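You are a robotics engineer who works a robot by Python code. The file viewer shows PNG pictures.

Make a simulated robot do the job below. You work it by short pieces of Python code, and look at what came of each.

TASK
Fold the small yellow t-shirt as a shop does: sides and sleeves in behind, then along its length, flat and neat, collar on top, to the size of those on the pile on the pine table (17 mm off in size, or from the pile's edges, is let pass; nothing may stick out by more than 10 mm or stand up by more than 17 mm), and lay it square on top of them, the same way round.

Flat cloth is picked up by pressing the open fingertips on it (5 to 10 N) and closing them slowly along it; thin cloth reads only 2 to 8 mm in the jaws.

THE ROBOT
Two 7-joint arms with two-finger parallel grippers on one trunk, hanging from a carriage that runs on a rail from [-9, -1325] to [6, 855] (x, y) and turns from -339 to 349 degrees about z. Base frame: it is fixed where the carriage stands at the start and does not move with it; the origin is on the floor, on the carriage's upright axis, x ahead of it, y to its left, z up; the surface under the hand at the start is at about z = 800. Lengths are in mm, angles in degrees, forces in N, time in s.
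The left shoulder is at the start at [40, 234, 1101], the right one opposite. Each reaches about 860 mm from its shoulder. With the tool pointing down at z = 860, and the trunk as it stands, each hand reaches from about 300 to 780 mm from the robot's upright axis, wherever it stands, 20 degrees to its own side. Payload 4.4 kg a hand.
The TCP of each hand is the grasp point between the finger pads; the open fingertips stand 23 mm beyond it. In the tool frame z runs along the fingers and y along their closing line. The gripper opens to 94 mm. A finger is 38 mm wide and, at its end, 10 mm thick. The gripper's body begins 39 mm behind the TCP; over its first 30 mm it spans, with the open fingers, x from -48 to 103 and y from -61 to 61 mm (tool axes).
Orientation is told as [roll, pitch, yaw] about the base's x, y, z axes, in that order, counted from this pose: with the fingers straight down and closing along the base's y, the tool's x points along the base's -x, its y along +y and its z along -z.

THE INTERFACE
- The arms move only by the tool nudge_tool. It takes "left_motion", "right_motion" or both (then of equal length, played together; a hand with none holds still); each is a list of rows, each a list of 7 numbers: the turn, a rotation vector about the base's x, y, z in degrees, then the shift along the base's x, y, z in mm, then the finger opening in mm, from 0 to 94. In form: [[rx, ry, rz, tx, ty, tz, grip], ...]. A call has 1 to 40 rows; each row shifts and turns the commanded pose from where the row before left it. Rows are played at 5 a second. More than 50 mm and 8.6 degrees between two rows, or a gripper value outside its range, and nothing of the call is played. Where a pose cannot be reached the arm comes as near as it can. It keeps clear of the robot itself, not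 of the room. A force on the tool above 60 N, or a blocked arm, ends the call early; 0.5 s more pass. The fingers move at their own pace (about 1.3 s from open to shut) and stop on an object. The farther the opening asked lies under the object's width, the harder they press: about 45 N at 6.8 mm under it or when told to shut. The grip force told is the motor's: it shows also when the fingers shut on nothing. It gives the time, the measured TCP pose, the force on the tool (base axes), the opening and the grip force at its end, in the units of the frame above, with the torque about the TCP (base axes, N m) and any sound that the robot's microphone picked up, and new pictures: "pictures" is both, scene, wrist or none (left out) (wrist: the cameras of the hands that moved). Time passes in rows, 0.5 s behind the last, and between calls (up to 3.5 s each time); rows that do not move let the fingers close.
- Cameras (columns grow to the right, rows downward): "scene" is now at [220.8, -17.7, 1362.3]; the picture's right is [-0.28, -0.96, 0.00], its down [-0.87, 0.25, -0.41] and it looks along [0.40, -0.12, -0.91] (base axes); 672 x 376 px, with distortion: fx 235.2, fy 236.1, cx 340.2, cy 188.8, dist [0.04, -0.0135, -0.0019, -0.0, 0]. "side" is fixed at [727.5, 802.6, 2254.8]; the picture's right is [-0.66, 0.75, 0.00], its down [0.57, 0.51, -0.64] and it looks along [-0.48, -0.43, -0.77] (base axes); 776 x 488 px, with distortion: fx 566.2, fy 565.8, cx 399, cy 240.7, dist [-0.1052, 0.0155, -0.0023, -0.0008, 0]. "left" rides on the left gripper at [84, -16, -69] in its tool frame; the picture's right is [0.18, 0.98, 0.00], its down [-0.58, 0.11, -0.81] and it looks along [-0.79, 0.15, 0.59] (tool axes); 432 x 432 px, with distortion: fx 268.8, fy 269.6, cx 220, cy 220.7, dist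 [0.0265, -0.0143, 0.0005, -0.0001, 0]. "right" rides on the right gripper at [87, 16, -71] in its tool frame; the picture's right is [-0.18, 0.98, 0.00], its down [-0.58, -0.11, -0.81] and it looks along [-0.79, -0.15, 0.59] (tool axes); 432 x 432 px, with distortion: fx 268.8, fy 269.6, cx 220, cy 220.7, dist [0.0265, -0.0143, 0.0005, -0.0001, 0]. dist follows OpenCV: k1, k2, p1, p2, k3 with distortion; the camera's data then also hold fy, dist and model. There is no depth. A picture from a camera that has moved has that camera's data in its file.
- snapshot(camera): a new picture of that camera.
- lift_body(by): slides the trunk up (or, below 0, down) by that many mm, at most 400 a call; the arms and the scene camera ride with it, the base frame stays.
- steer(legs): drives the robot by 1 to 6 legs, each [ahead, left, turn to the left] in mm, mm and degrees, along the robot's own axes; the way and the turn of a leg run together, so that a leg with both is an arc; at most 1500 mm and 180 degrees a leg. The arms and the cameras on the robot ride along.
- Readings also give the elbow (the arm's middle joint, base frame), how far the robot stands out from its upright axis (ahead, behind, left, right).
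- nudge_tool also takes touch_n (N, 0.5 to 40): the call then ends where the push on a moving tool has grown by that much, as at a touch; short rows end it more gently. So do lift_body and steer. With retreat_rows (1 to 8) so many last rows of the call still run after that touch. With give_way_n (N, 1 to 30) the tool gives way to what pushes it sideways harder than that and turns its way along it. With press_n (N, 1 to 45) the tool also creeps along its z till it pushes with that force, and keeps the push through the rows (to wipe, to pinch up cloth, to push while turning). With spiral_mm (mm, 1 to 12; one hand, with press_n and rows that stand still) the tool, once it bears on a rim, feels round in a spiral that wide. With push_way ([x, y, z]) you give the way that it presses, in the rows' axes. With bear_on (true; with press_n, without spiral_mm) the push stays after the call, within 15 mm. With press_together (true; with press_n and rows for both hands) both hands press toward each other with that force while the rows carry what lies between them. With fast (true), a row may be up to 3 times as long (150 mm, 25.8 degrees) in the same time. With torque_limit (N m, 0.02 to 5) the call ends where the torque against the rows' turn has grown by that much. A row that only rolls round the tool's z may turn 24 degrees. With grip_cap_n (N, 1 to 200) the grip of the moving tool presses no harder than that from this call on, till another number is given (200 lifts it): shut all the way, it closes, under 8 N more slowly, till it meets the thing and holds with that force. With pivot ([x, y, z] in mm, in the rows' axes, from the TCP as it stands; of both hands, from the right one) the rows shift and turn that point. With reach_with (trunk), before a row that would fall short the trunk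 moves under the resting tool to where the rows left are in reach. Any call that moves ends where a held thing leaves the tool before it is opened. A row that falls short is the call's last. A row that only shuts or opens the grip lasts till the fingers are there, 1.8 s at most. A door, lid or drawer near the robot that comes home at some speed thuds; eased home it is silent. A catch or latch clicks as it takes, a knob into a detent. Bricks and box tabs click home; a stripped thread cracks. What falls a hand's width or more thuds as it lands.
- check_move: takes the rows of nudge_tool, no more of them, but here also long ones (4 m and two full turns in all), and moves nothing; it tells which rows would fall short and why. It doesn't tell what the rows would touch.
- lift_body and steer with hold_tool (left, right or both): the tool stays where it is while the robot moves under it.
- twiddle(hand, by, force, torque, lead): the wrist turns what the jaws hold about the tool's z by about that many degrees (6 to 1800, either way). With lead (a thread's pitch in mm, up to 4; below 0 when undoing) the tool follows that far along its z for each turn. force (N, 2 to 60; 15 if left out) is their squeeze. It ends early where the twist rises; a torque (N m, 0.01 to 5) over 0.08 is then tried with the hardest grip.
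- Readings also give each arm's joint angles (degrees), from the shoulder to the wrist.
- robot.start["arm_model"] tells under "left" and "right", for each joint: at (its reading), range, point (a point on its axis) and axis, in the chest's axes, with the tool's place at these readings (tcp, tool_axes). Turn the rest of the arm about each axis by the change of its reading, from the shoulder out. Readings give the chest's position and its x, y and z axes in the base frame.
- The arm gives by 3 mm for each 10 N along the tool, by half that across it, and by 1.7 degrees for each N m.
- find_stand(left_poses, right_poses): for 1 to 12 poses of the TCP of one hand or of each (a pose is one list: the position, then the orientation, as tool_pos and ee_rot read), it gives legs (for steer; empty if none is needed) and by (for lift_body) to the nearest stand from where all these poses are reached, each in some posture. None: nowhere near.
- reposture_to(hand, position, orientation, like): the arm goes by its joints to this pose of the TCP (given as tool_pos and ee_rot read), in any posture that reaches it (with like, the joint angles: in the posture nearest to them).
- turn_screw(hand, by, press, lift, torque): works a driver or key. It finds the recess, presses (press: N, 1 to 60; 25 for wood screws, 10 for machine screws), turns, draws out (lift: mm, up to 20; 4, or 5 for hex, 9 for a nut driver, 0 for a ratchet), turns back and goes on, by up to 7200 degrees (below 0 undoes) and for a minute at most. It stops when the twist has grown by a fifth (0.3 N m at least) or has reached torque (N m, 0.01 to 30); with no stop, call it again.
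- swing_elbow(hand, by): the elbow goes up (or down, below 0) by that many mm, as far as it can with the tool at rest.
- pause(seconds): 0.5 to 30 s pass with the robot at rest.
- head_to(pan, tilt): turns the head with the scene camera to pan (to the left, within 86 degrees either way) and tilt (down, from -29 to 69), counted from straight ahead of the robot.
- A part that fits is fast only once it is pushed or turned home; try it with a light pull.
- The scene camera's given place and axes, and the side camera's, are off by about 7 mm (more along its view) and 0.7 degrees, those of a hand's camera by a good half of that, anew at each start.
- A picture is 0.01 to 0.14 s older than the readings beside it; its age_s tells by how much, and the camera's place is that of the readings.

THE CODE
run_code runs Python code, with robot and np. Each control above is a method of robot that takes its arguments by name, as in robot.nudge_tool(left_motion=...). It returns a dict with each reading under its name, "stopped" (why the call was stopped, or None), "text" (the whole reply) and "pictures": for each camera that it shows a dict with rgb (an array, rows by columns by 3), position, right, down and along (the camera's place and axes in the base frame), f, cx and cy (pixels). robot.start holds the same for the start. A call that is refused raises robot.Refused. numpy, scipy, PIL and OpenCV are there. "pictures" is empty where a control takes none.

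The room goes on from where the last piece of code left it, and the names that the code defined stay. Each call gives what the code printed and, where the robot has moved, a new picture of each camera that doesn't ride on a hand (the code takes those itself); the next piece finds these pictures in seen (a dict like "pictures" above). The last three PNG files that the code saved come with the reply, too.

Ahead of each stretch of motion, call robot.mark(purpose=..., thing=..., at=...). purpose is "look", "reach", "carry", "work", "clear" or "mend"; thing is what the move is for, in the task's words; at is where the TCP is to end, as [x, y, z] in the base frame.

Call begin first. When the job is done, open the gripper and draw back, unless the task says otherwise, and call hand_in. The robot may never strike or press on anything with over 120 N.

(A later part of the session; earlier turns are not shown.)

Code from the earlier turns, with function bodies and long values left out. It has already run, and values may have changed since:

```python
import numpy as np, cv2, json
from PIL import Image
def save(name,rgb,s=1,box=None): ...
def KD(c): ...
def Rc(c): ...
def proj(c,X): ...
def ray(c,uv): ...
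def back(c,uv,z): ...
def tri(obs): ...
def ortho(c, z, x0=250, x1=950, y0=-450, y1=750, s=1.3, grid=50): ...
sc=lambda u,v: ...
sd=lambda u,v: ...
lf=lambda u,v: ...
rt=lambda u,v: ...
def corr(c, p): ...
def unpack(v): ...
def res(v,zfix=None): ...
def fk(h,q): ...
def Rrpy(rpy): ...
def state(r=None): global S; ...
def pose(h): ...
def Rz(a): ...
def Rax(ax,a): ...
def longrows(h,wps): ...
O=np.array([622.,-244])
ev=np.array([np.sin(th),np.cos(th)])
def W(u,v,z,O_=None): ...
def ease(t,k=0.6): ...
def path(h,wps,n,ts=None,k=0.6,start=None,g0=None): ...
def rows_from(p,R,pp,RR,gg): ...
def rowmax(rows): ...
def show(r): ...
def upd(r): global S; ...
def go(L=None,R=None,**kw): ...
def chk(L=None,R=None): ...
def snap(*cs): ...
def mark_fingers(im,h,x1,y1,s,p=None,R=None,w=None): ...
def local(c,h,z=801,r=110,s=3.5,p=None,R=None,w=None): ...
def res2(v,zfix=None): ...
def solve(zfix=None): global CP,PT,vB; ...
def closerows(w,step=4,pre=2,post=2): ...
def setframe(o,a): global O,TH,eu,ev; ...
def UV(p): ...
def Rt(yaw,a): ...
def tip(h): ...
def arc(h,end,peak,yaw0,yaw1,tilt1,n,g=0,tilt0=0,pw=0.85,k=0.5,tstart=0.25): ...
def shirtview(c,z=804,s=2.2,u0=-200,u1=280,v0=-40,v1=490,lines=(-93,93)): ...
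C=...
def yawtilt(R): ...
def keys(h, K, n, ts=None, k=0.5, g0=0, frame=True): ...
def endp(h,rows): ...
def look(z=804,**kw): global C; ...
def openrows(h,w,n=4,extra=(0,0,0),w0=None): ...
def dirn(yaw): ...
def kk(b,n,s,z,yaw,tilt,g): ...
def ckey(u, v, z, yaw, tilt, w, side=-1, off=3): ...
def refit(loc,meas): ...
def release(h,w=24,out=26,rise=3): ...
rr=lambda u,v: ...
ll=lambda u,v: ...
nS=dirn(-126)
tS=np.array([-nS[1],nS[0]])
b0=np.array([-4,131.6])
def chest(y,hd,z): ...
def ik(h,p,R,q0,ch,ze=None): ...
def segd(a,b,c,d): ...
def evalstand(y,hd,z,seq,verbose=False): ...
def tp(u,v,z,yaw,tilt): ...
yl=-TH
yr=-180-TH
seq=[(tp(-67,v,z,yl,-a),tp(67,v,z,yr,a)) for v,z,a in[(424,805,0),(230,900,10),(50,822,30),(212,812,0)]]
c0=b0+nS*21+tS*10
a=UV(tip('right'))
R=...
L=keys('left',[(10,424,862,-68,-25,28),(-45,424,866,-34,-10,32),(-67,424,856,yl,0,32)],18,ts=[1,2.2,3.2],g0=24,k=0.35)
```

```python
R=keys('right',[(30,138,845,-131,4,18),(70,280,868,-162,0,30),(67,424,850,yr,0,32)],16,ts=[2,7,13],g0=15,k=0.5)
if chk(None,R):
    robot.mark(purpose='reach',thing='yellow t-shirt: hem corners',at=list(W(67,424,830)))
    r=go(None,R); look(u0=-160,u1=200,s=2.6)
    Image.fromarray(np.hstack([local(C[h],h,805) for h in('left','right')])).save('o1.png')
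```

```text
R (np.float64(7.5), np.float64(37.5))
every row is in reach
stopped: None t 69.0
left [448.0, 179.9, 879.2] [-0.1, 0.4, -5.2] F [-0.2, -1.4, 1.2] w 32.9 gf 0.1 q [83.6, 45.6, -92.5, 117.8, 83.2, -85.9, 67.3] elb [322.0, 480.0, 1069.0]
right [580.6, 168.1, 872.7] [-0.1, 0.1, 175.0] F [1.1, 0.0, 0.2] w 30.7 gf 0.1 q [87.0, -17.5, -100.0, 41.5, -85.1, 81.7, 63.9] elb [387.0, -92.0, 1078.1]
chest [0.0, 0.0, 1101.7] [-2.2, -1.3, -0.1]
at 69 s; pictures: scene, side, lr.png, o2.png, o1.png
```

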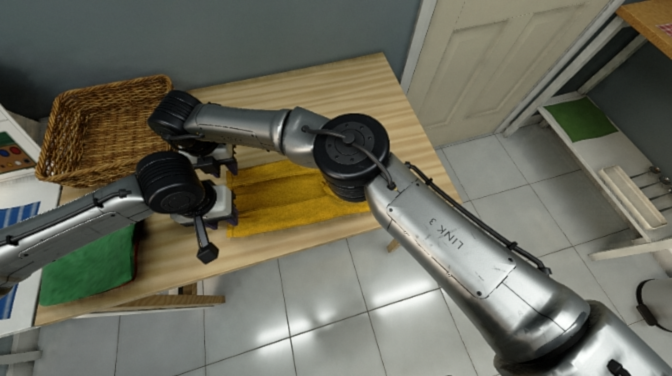

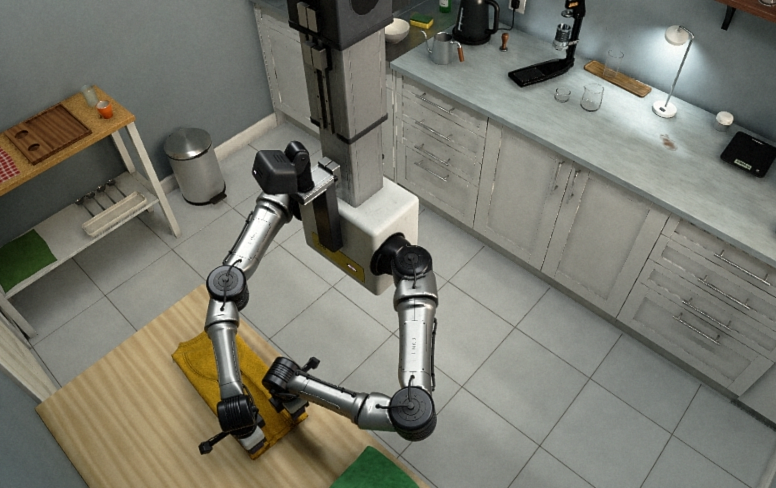

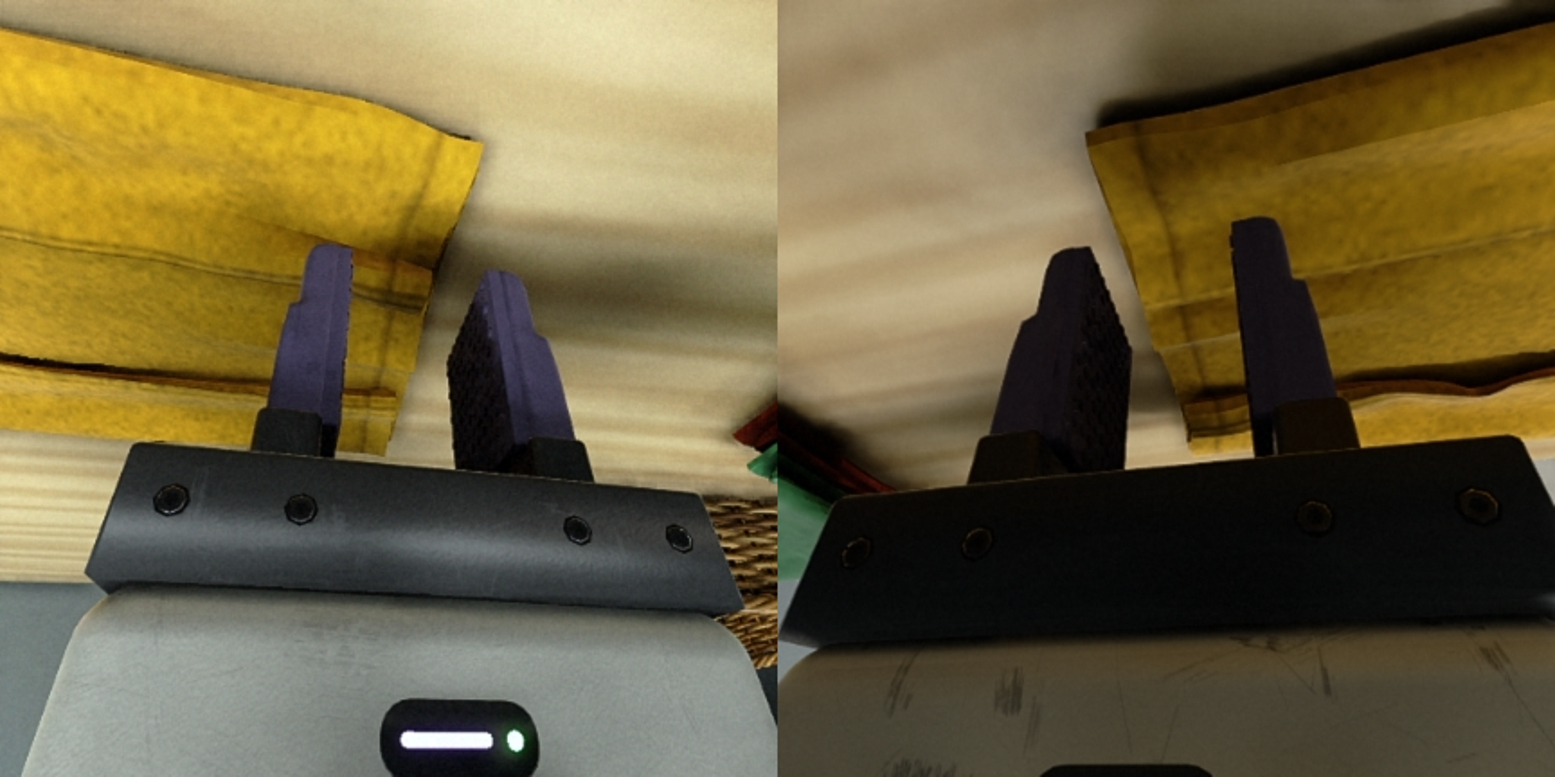

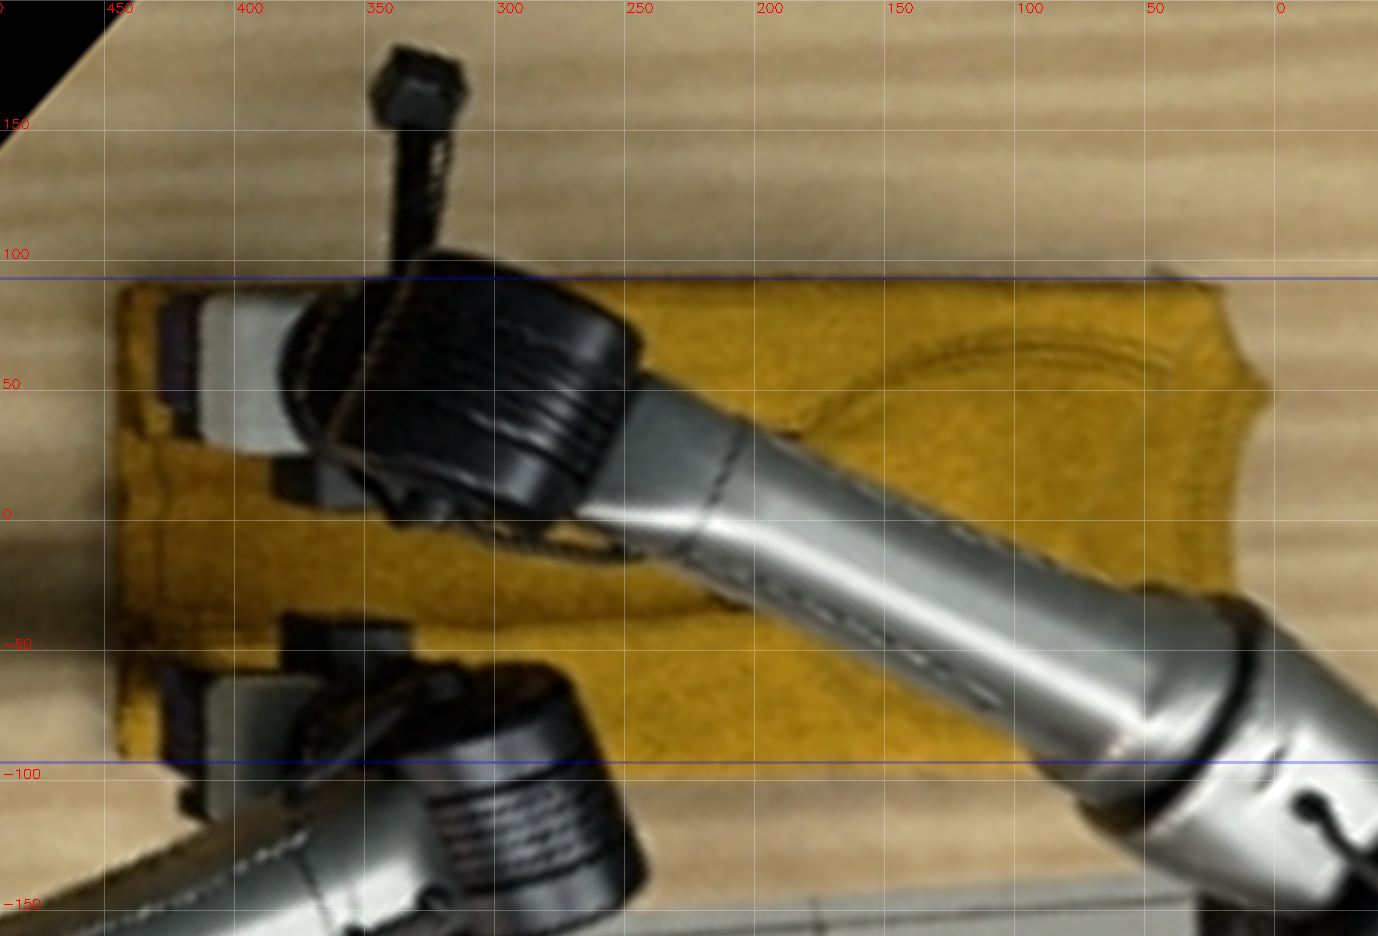

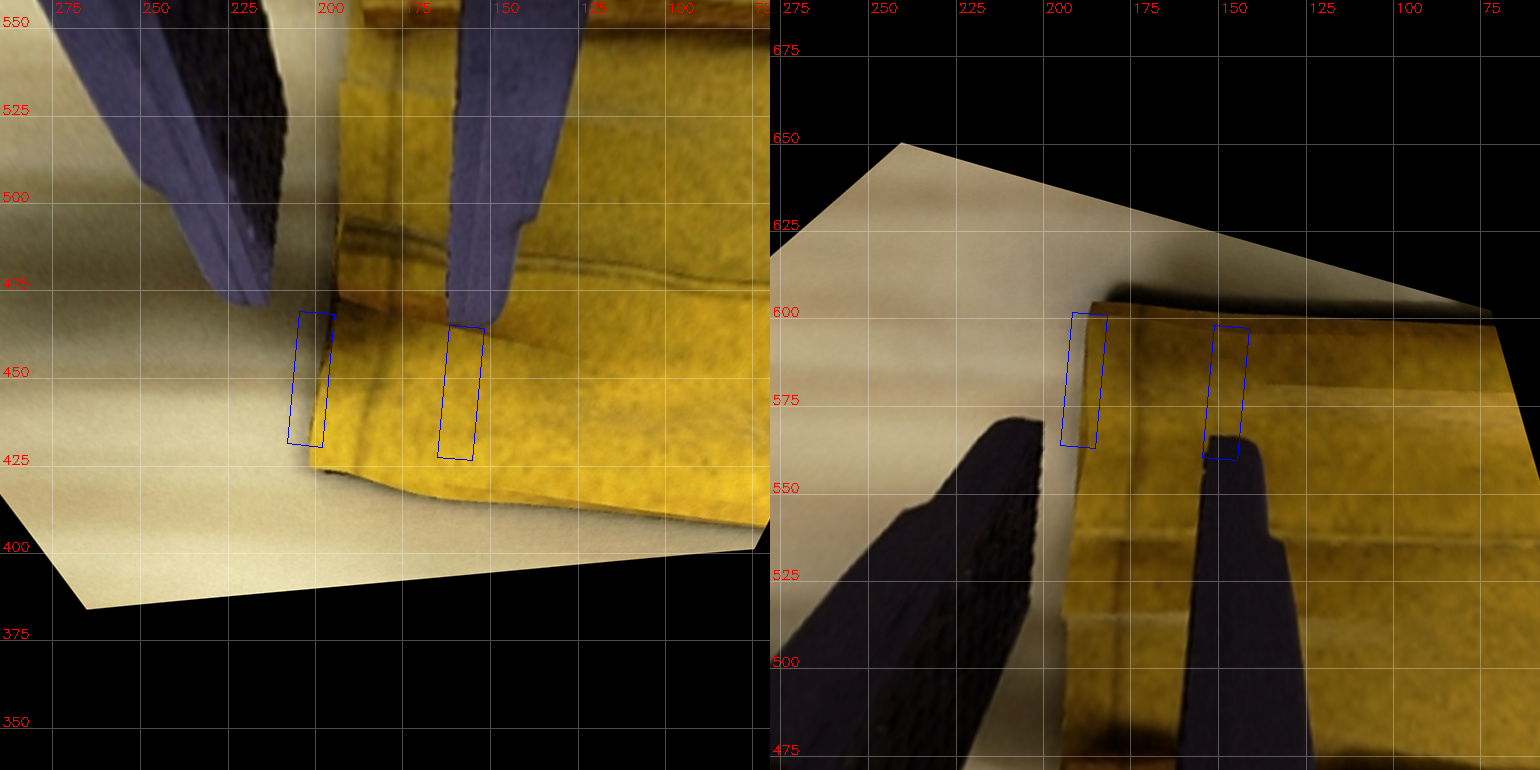

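```python
L=keys('left',[(-69,418,811,yl,0,36)],5,g0=33)
R=keys('right',[(67,420.5,811,yr,0,36)],5,g0=31)
robot.mark(purpose='reach',thing='yellow t-shirt: hem corners',at=endp('right',R))
r=go(L,R)
c=closerows(36,pre=6)
r=go(c,c,press_n=8); look(u0=-160,u1=200,s=2.6)
print(UV(tip('left')),UV(tip('right')))
```

```text
stopped: None t 71.0
left [445.6, 173.7, 833.7] [0.3, -0.1, -5.3] F [0.9, 0.4, 1.7] w 35.6 gf 0.0 q [79.1, 44.2, -94.7, 116.6, 77.2, -82.8, 68.3] elb [325.0, 473.0, 1044.0]
right [581.7, 165.1, 834.4] [0.0, 0.2, 175.0] F [0.9, -0.9, 1.9] w 35.6 gf 0.0 q [83.5, -18.2, -101.7, 39.1, -86.5, 79.0, 62.5] elb [383.0, -88.0, 1056.0]
chest [0.0, 0.0, 1101.7] [-2.2, -1.3, -0.1]
stopped: None t 75.3
left [447.1, 174.1, 828.0] [0.3, -0.3, -5.3] F [1.3, -1.0, 7.7] w 3.4 gf 27.6 q [78.4, 44.1, -94.8, 116.2, 76.4, -82.4, 68.2] elb [324.0, 473.0, 1041.0]
right [583.4, 165.3, 828.1] [-0.2, -0.1, 175.0] F [-0.8, 0.4, 9.0] w 4.0 gf 45.2 q [82.7, -18.6, -101.8, 37.8, -86.6, 78.6, 61.7] elb [382.0, -86.0, 1051.0]
chest [0.8, 0.2, 1101.7] [-2.2, -1.3, -0.1]
[-67.20465803 418.16806459] [ 69.17529345 421.54417566]
at 75 s; pictures: scene, side, lr.png, o1.png, o2.png
```

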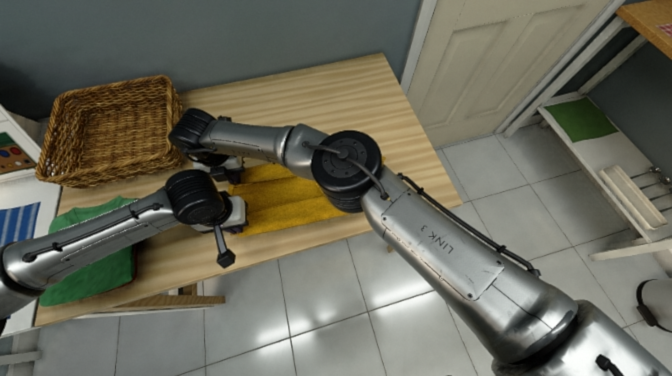

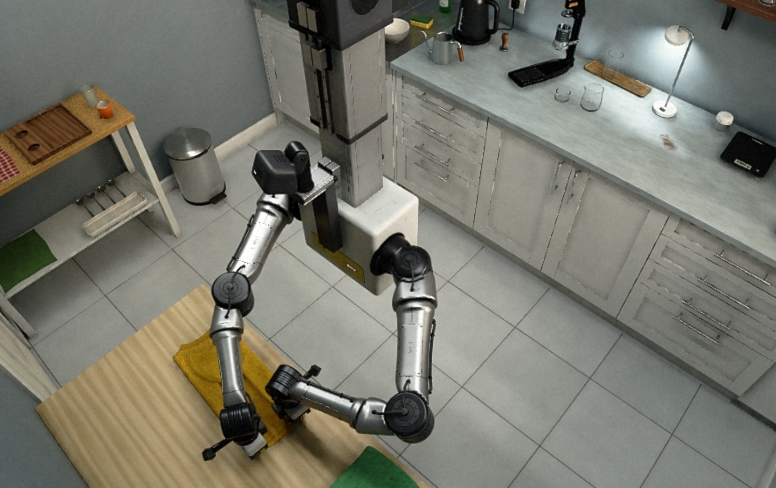

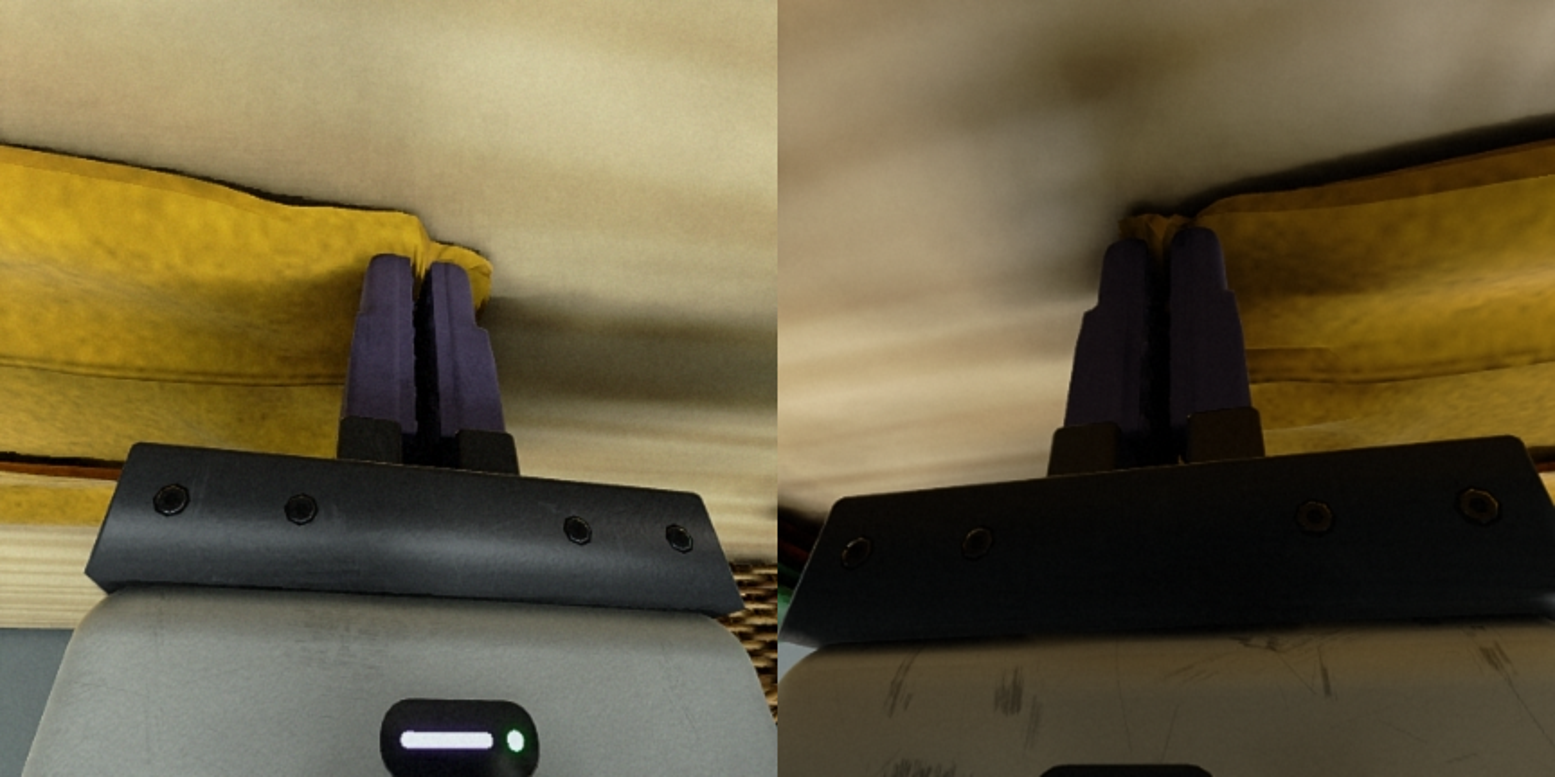

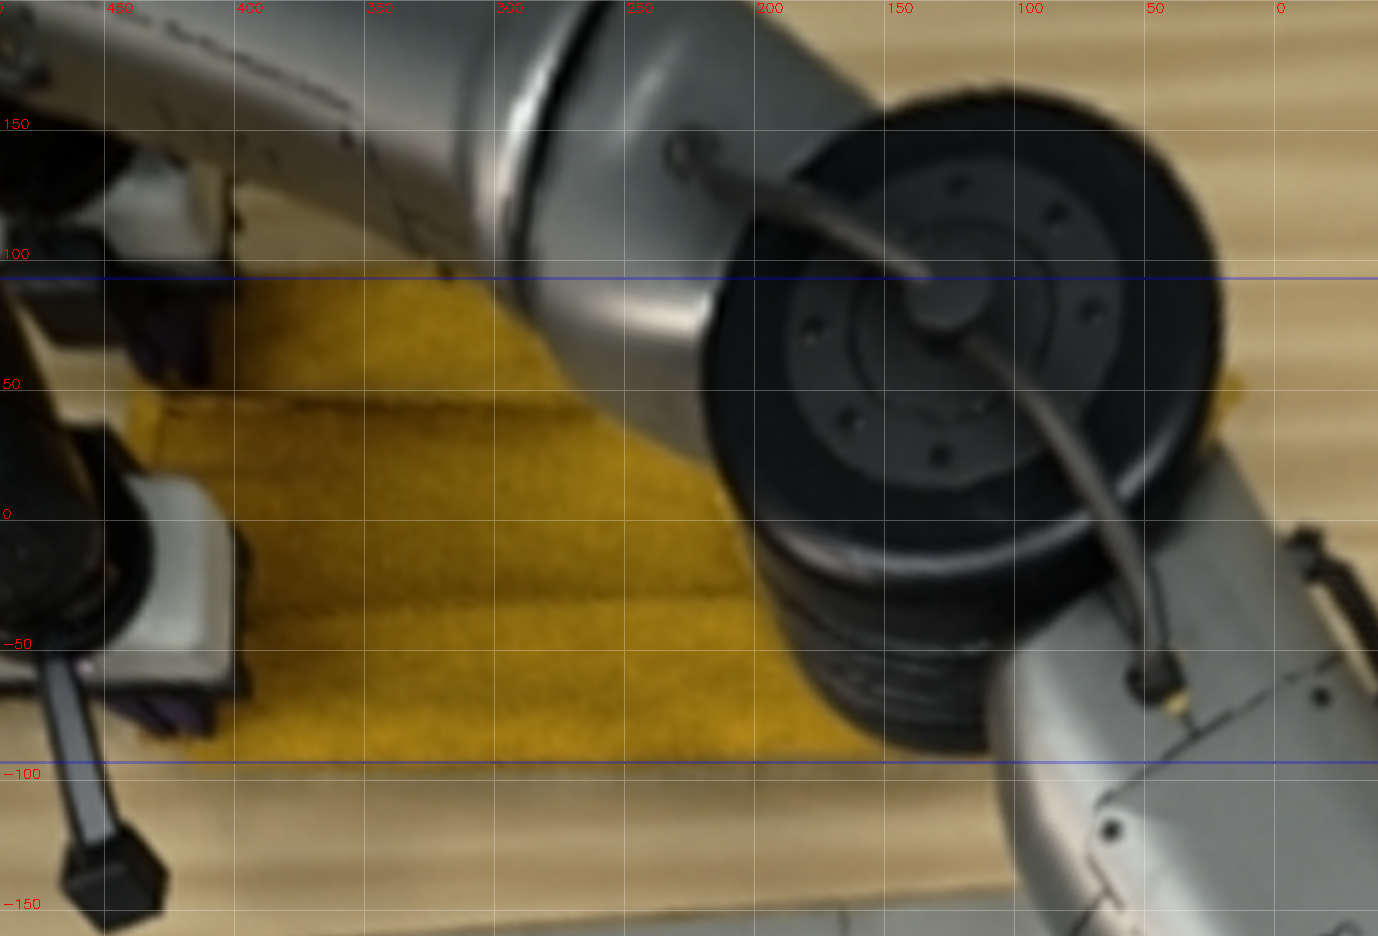

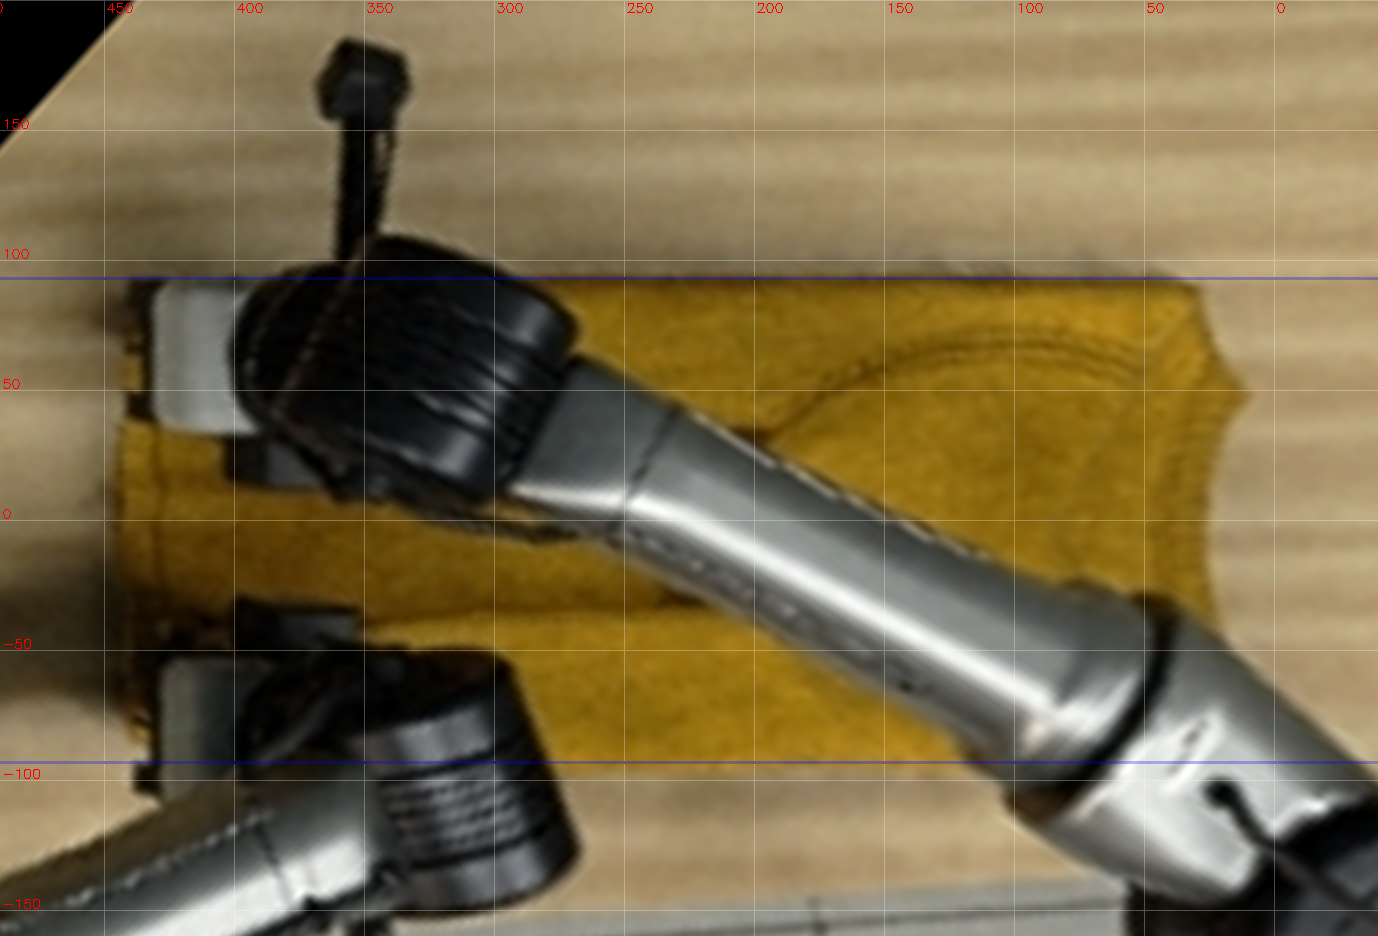

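```python
setframe(O+10*ev,TH)
a=UV(tip('left')); b=UV(tip('right')); print(a,b)
ts=[.2,.6,1]
L=keys('left',[(a[0],a[1]-10,825,yl,0,0),(a[0]-2.5,a[1]-60,875,yl,-3,0),(a[0]-5,a[1]-112,917,yl,-8,0)],13,ts=ts)
R=keys('right',[(b[0],b[1]-10,825,yr,0,0),(b[0]-2,b[1]-60,875,yr,3,0),(b[0]-4,b[1]-112,917,yr,8,0)],13,ts=ts)
if chk(L,R):
    robot.mark(purpose='work',thing='yellow t-shirt: fold it along its length',at=endp('right',R))
    r=go(L,R); look(u0=-160,u1=200,s=2.6)
    save('o1.png',C['scene']['rgb'],5,(170,90,450,290)); save('o2.png',C['side']['rgb'],6,(150,290,370,470))
```

```text
[-67.20465803 408.16806459] [ 69.17529345 411.54417566]
L (np.float64(1.0), np.float64(19.2))
R (np.float64(1.0), np.float64(19.2))
every row is in reach
stopped: None t 78.5
left [430.1, 59.7, 936.9] [7.9, 0.1, -5.0] F [0.5, -1.3, 1.1] w 3.1 gf 44.8 q [90.0, 24.7, -90.5, 114.0, 89.2, -97.5, 84.2] elb [393.0, 363.0, 1100.0]
right [567.8, 50.6, 936.4] [-8.1, -0.1, 174.9] F [1.0, 1.7, -0.5] w 3.7 gf 44.8 q [93.1, 8.8, -95.3, 77.0, -83.4, 78.3, 72.6] elb [414.0, -261.0, 1117.0]
chest [-0.0, -0.0, 1099.9] [-2.2, -1.3, -0.1]
at 79 s; pictures: scene, side, lr.png, o1.png, o2.png
```

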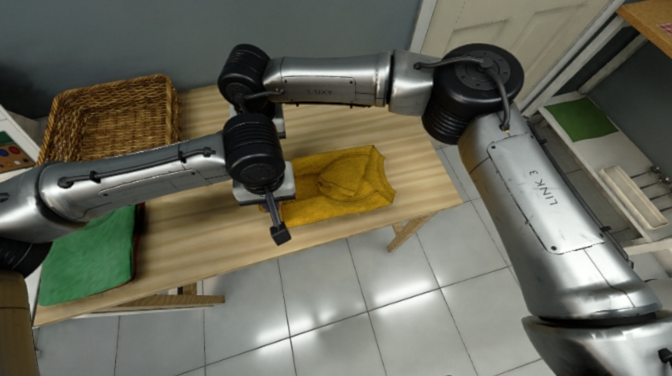

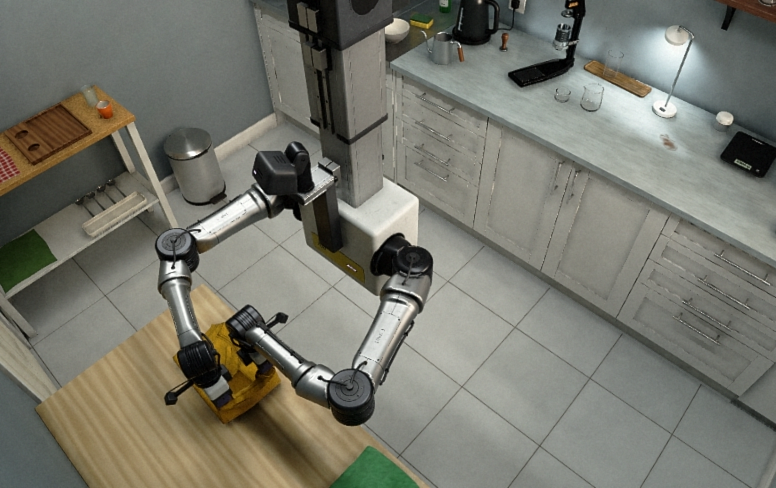

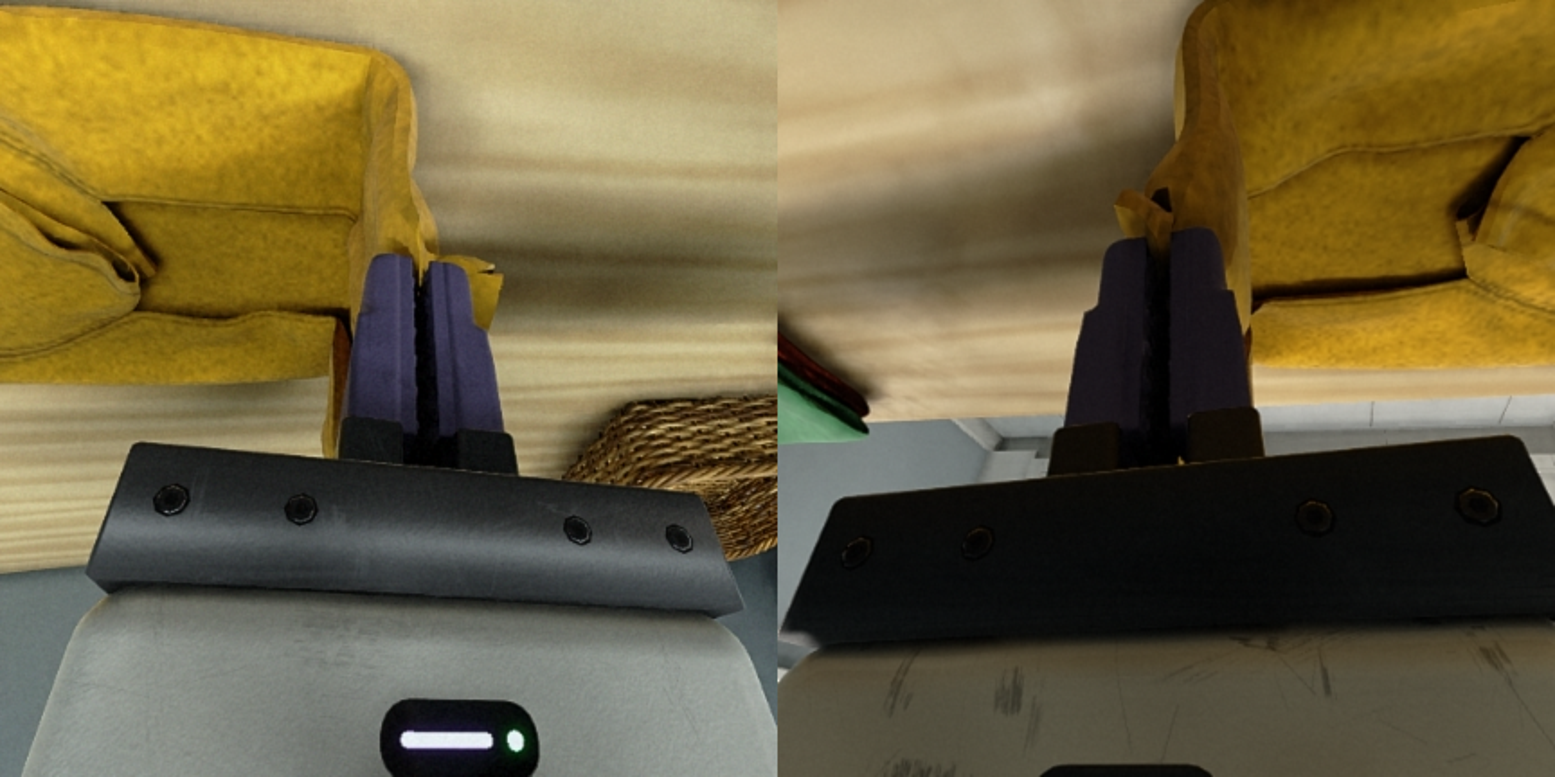

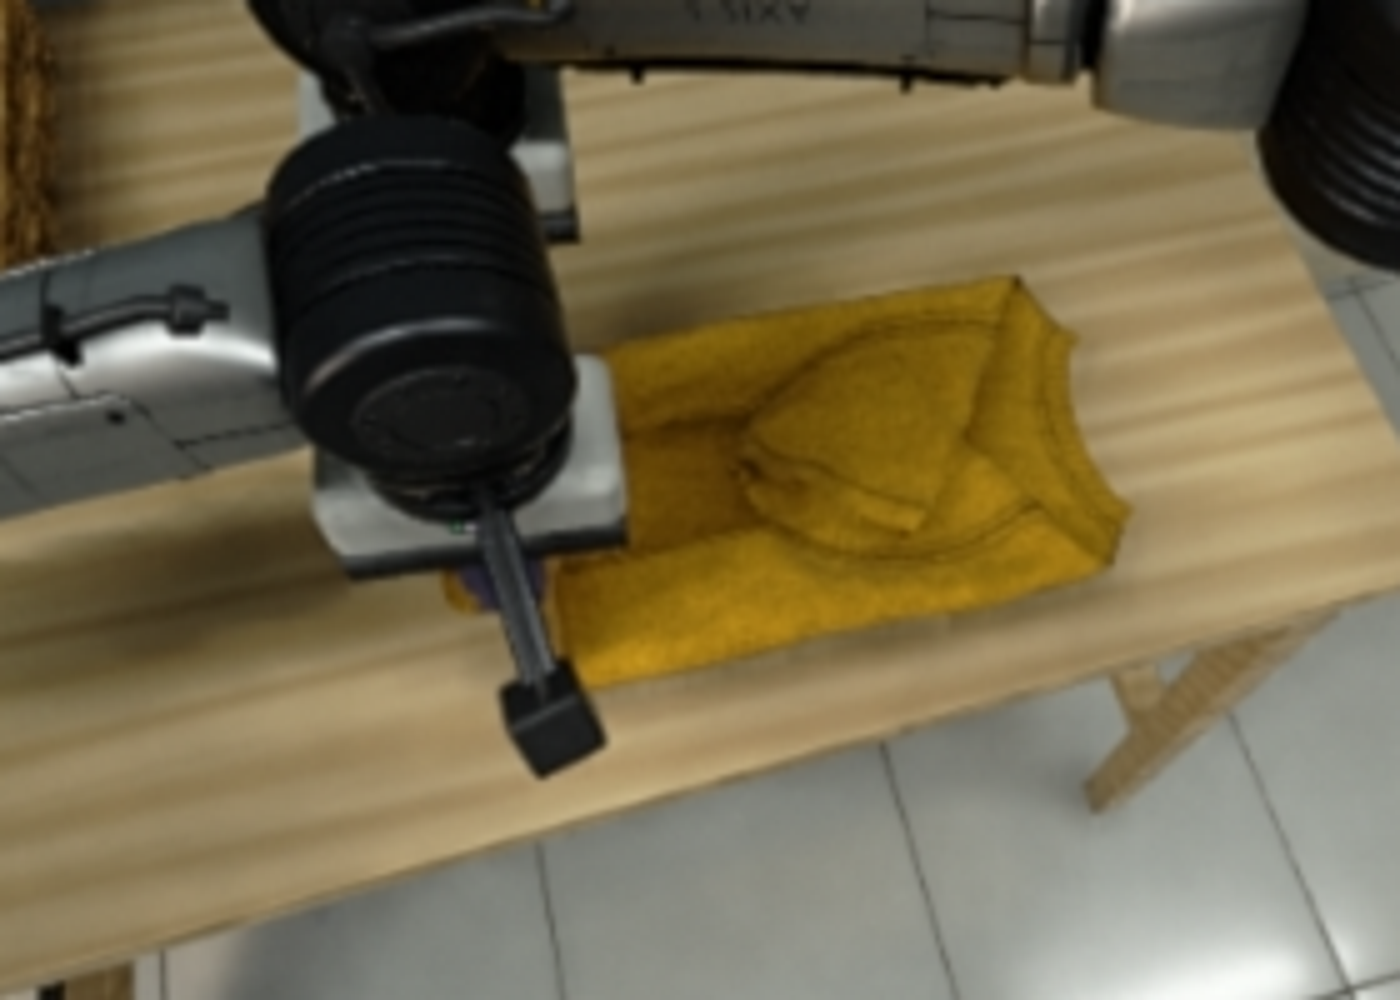

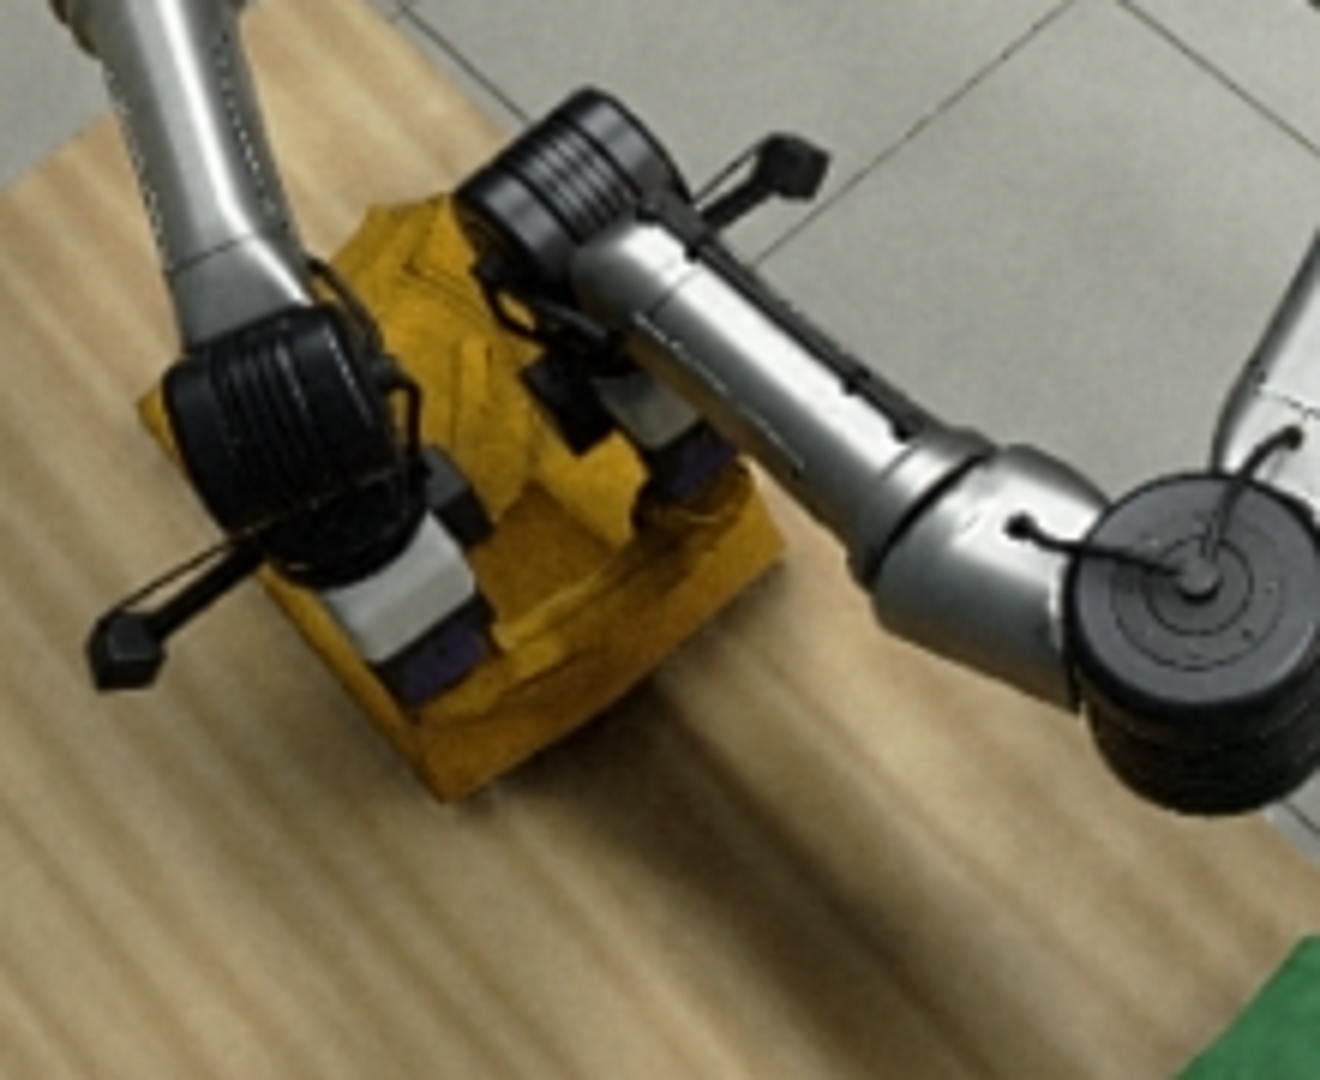

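```python
robot.mark(purpose='work',thing='yellow t-shirt: fold it along its length',at=list(pose('right')[0]+[0,-110,0]))
r=upd(robot.steer(legs=[[0,-110,0]])); show(r)
print(UV(tip('left')),UV(tip('right')),tip('left')[2],tip('right')[2])
look(u0=-160,u1=200,s=2.6)
```

```text
stopped: None t 80.0
left [429.1, -50.7, 936.7] [7.9, 0.1, -5.1] F [1.1, -0.9, 1.6] w 3.1 gf 45.0 q [90.0, 24.7, -90.5, 114.0, 89.2, -97.5, 84.2] elb [393.0, 253.0, 1100.0]
right [567.0, -60.1, 936.4] [-8.0, 0.0, 174.8] F [0.7, 0.6, -0.5] w 3.7 gf 45.2 q [93.1, 8.8, -95.3, 76.9, -83.4, 78.3, 72.6] elb [413.0, -371.0, 1117.0]
chest [-1.1, -109.6, 1099.9] [-1.2, -109.1, -0.1]
[-65.20490947 185.70007888] [ 73.02869845 188.70121966] 913.9183170440504 913.6238344189438
at 80 s; pictures: scene, side, lr.png, o1.png, o2.png
```

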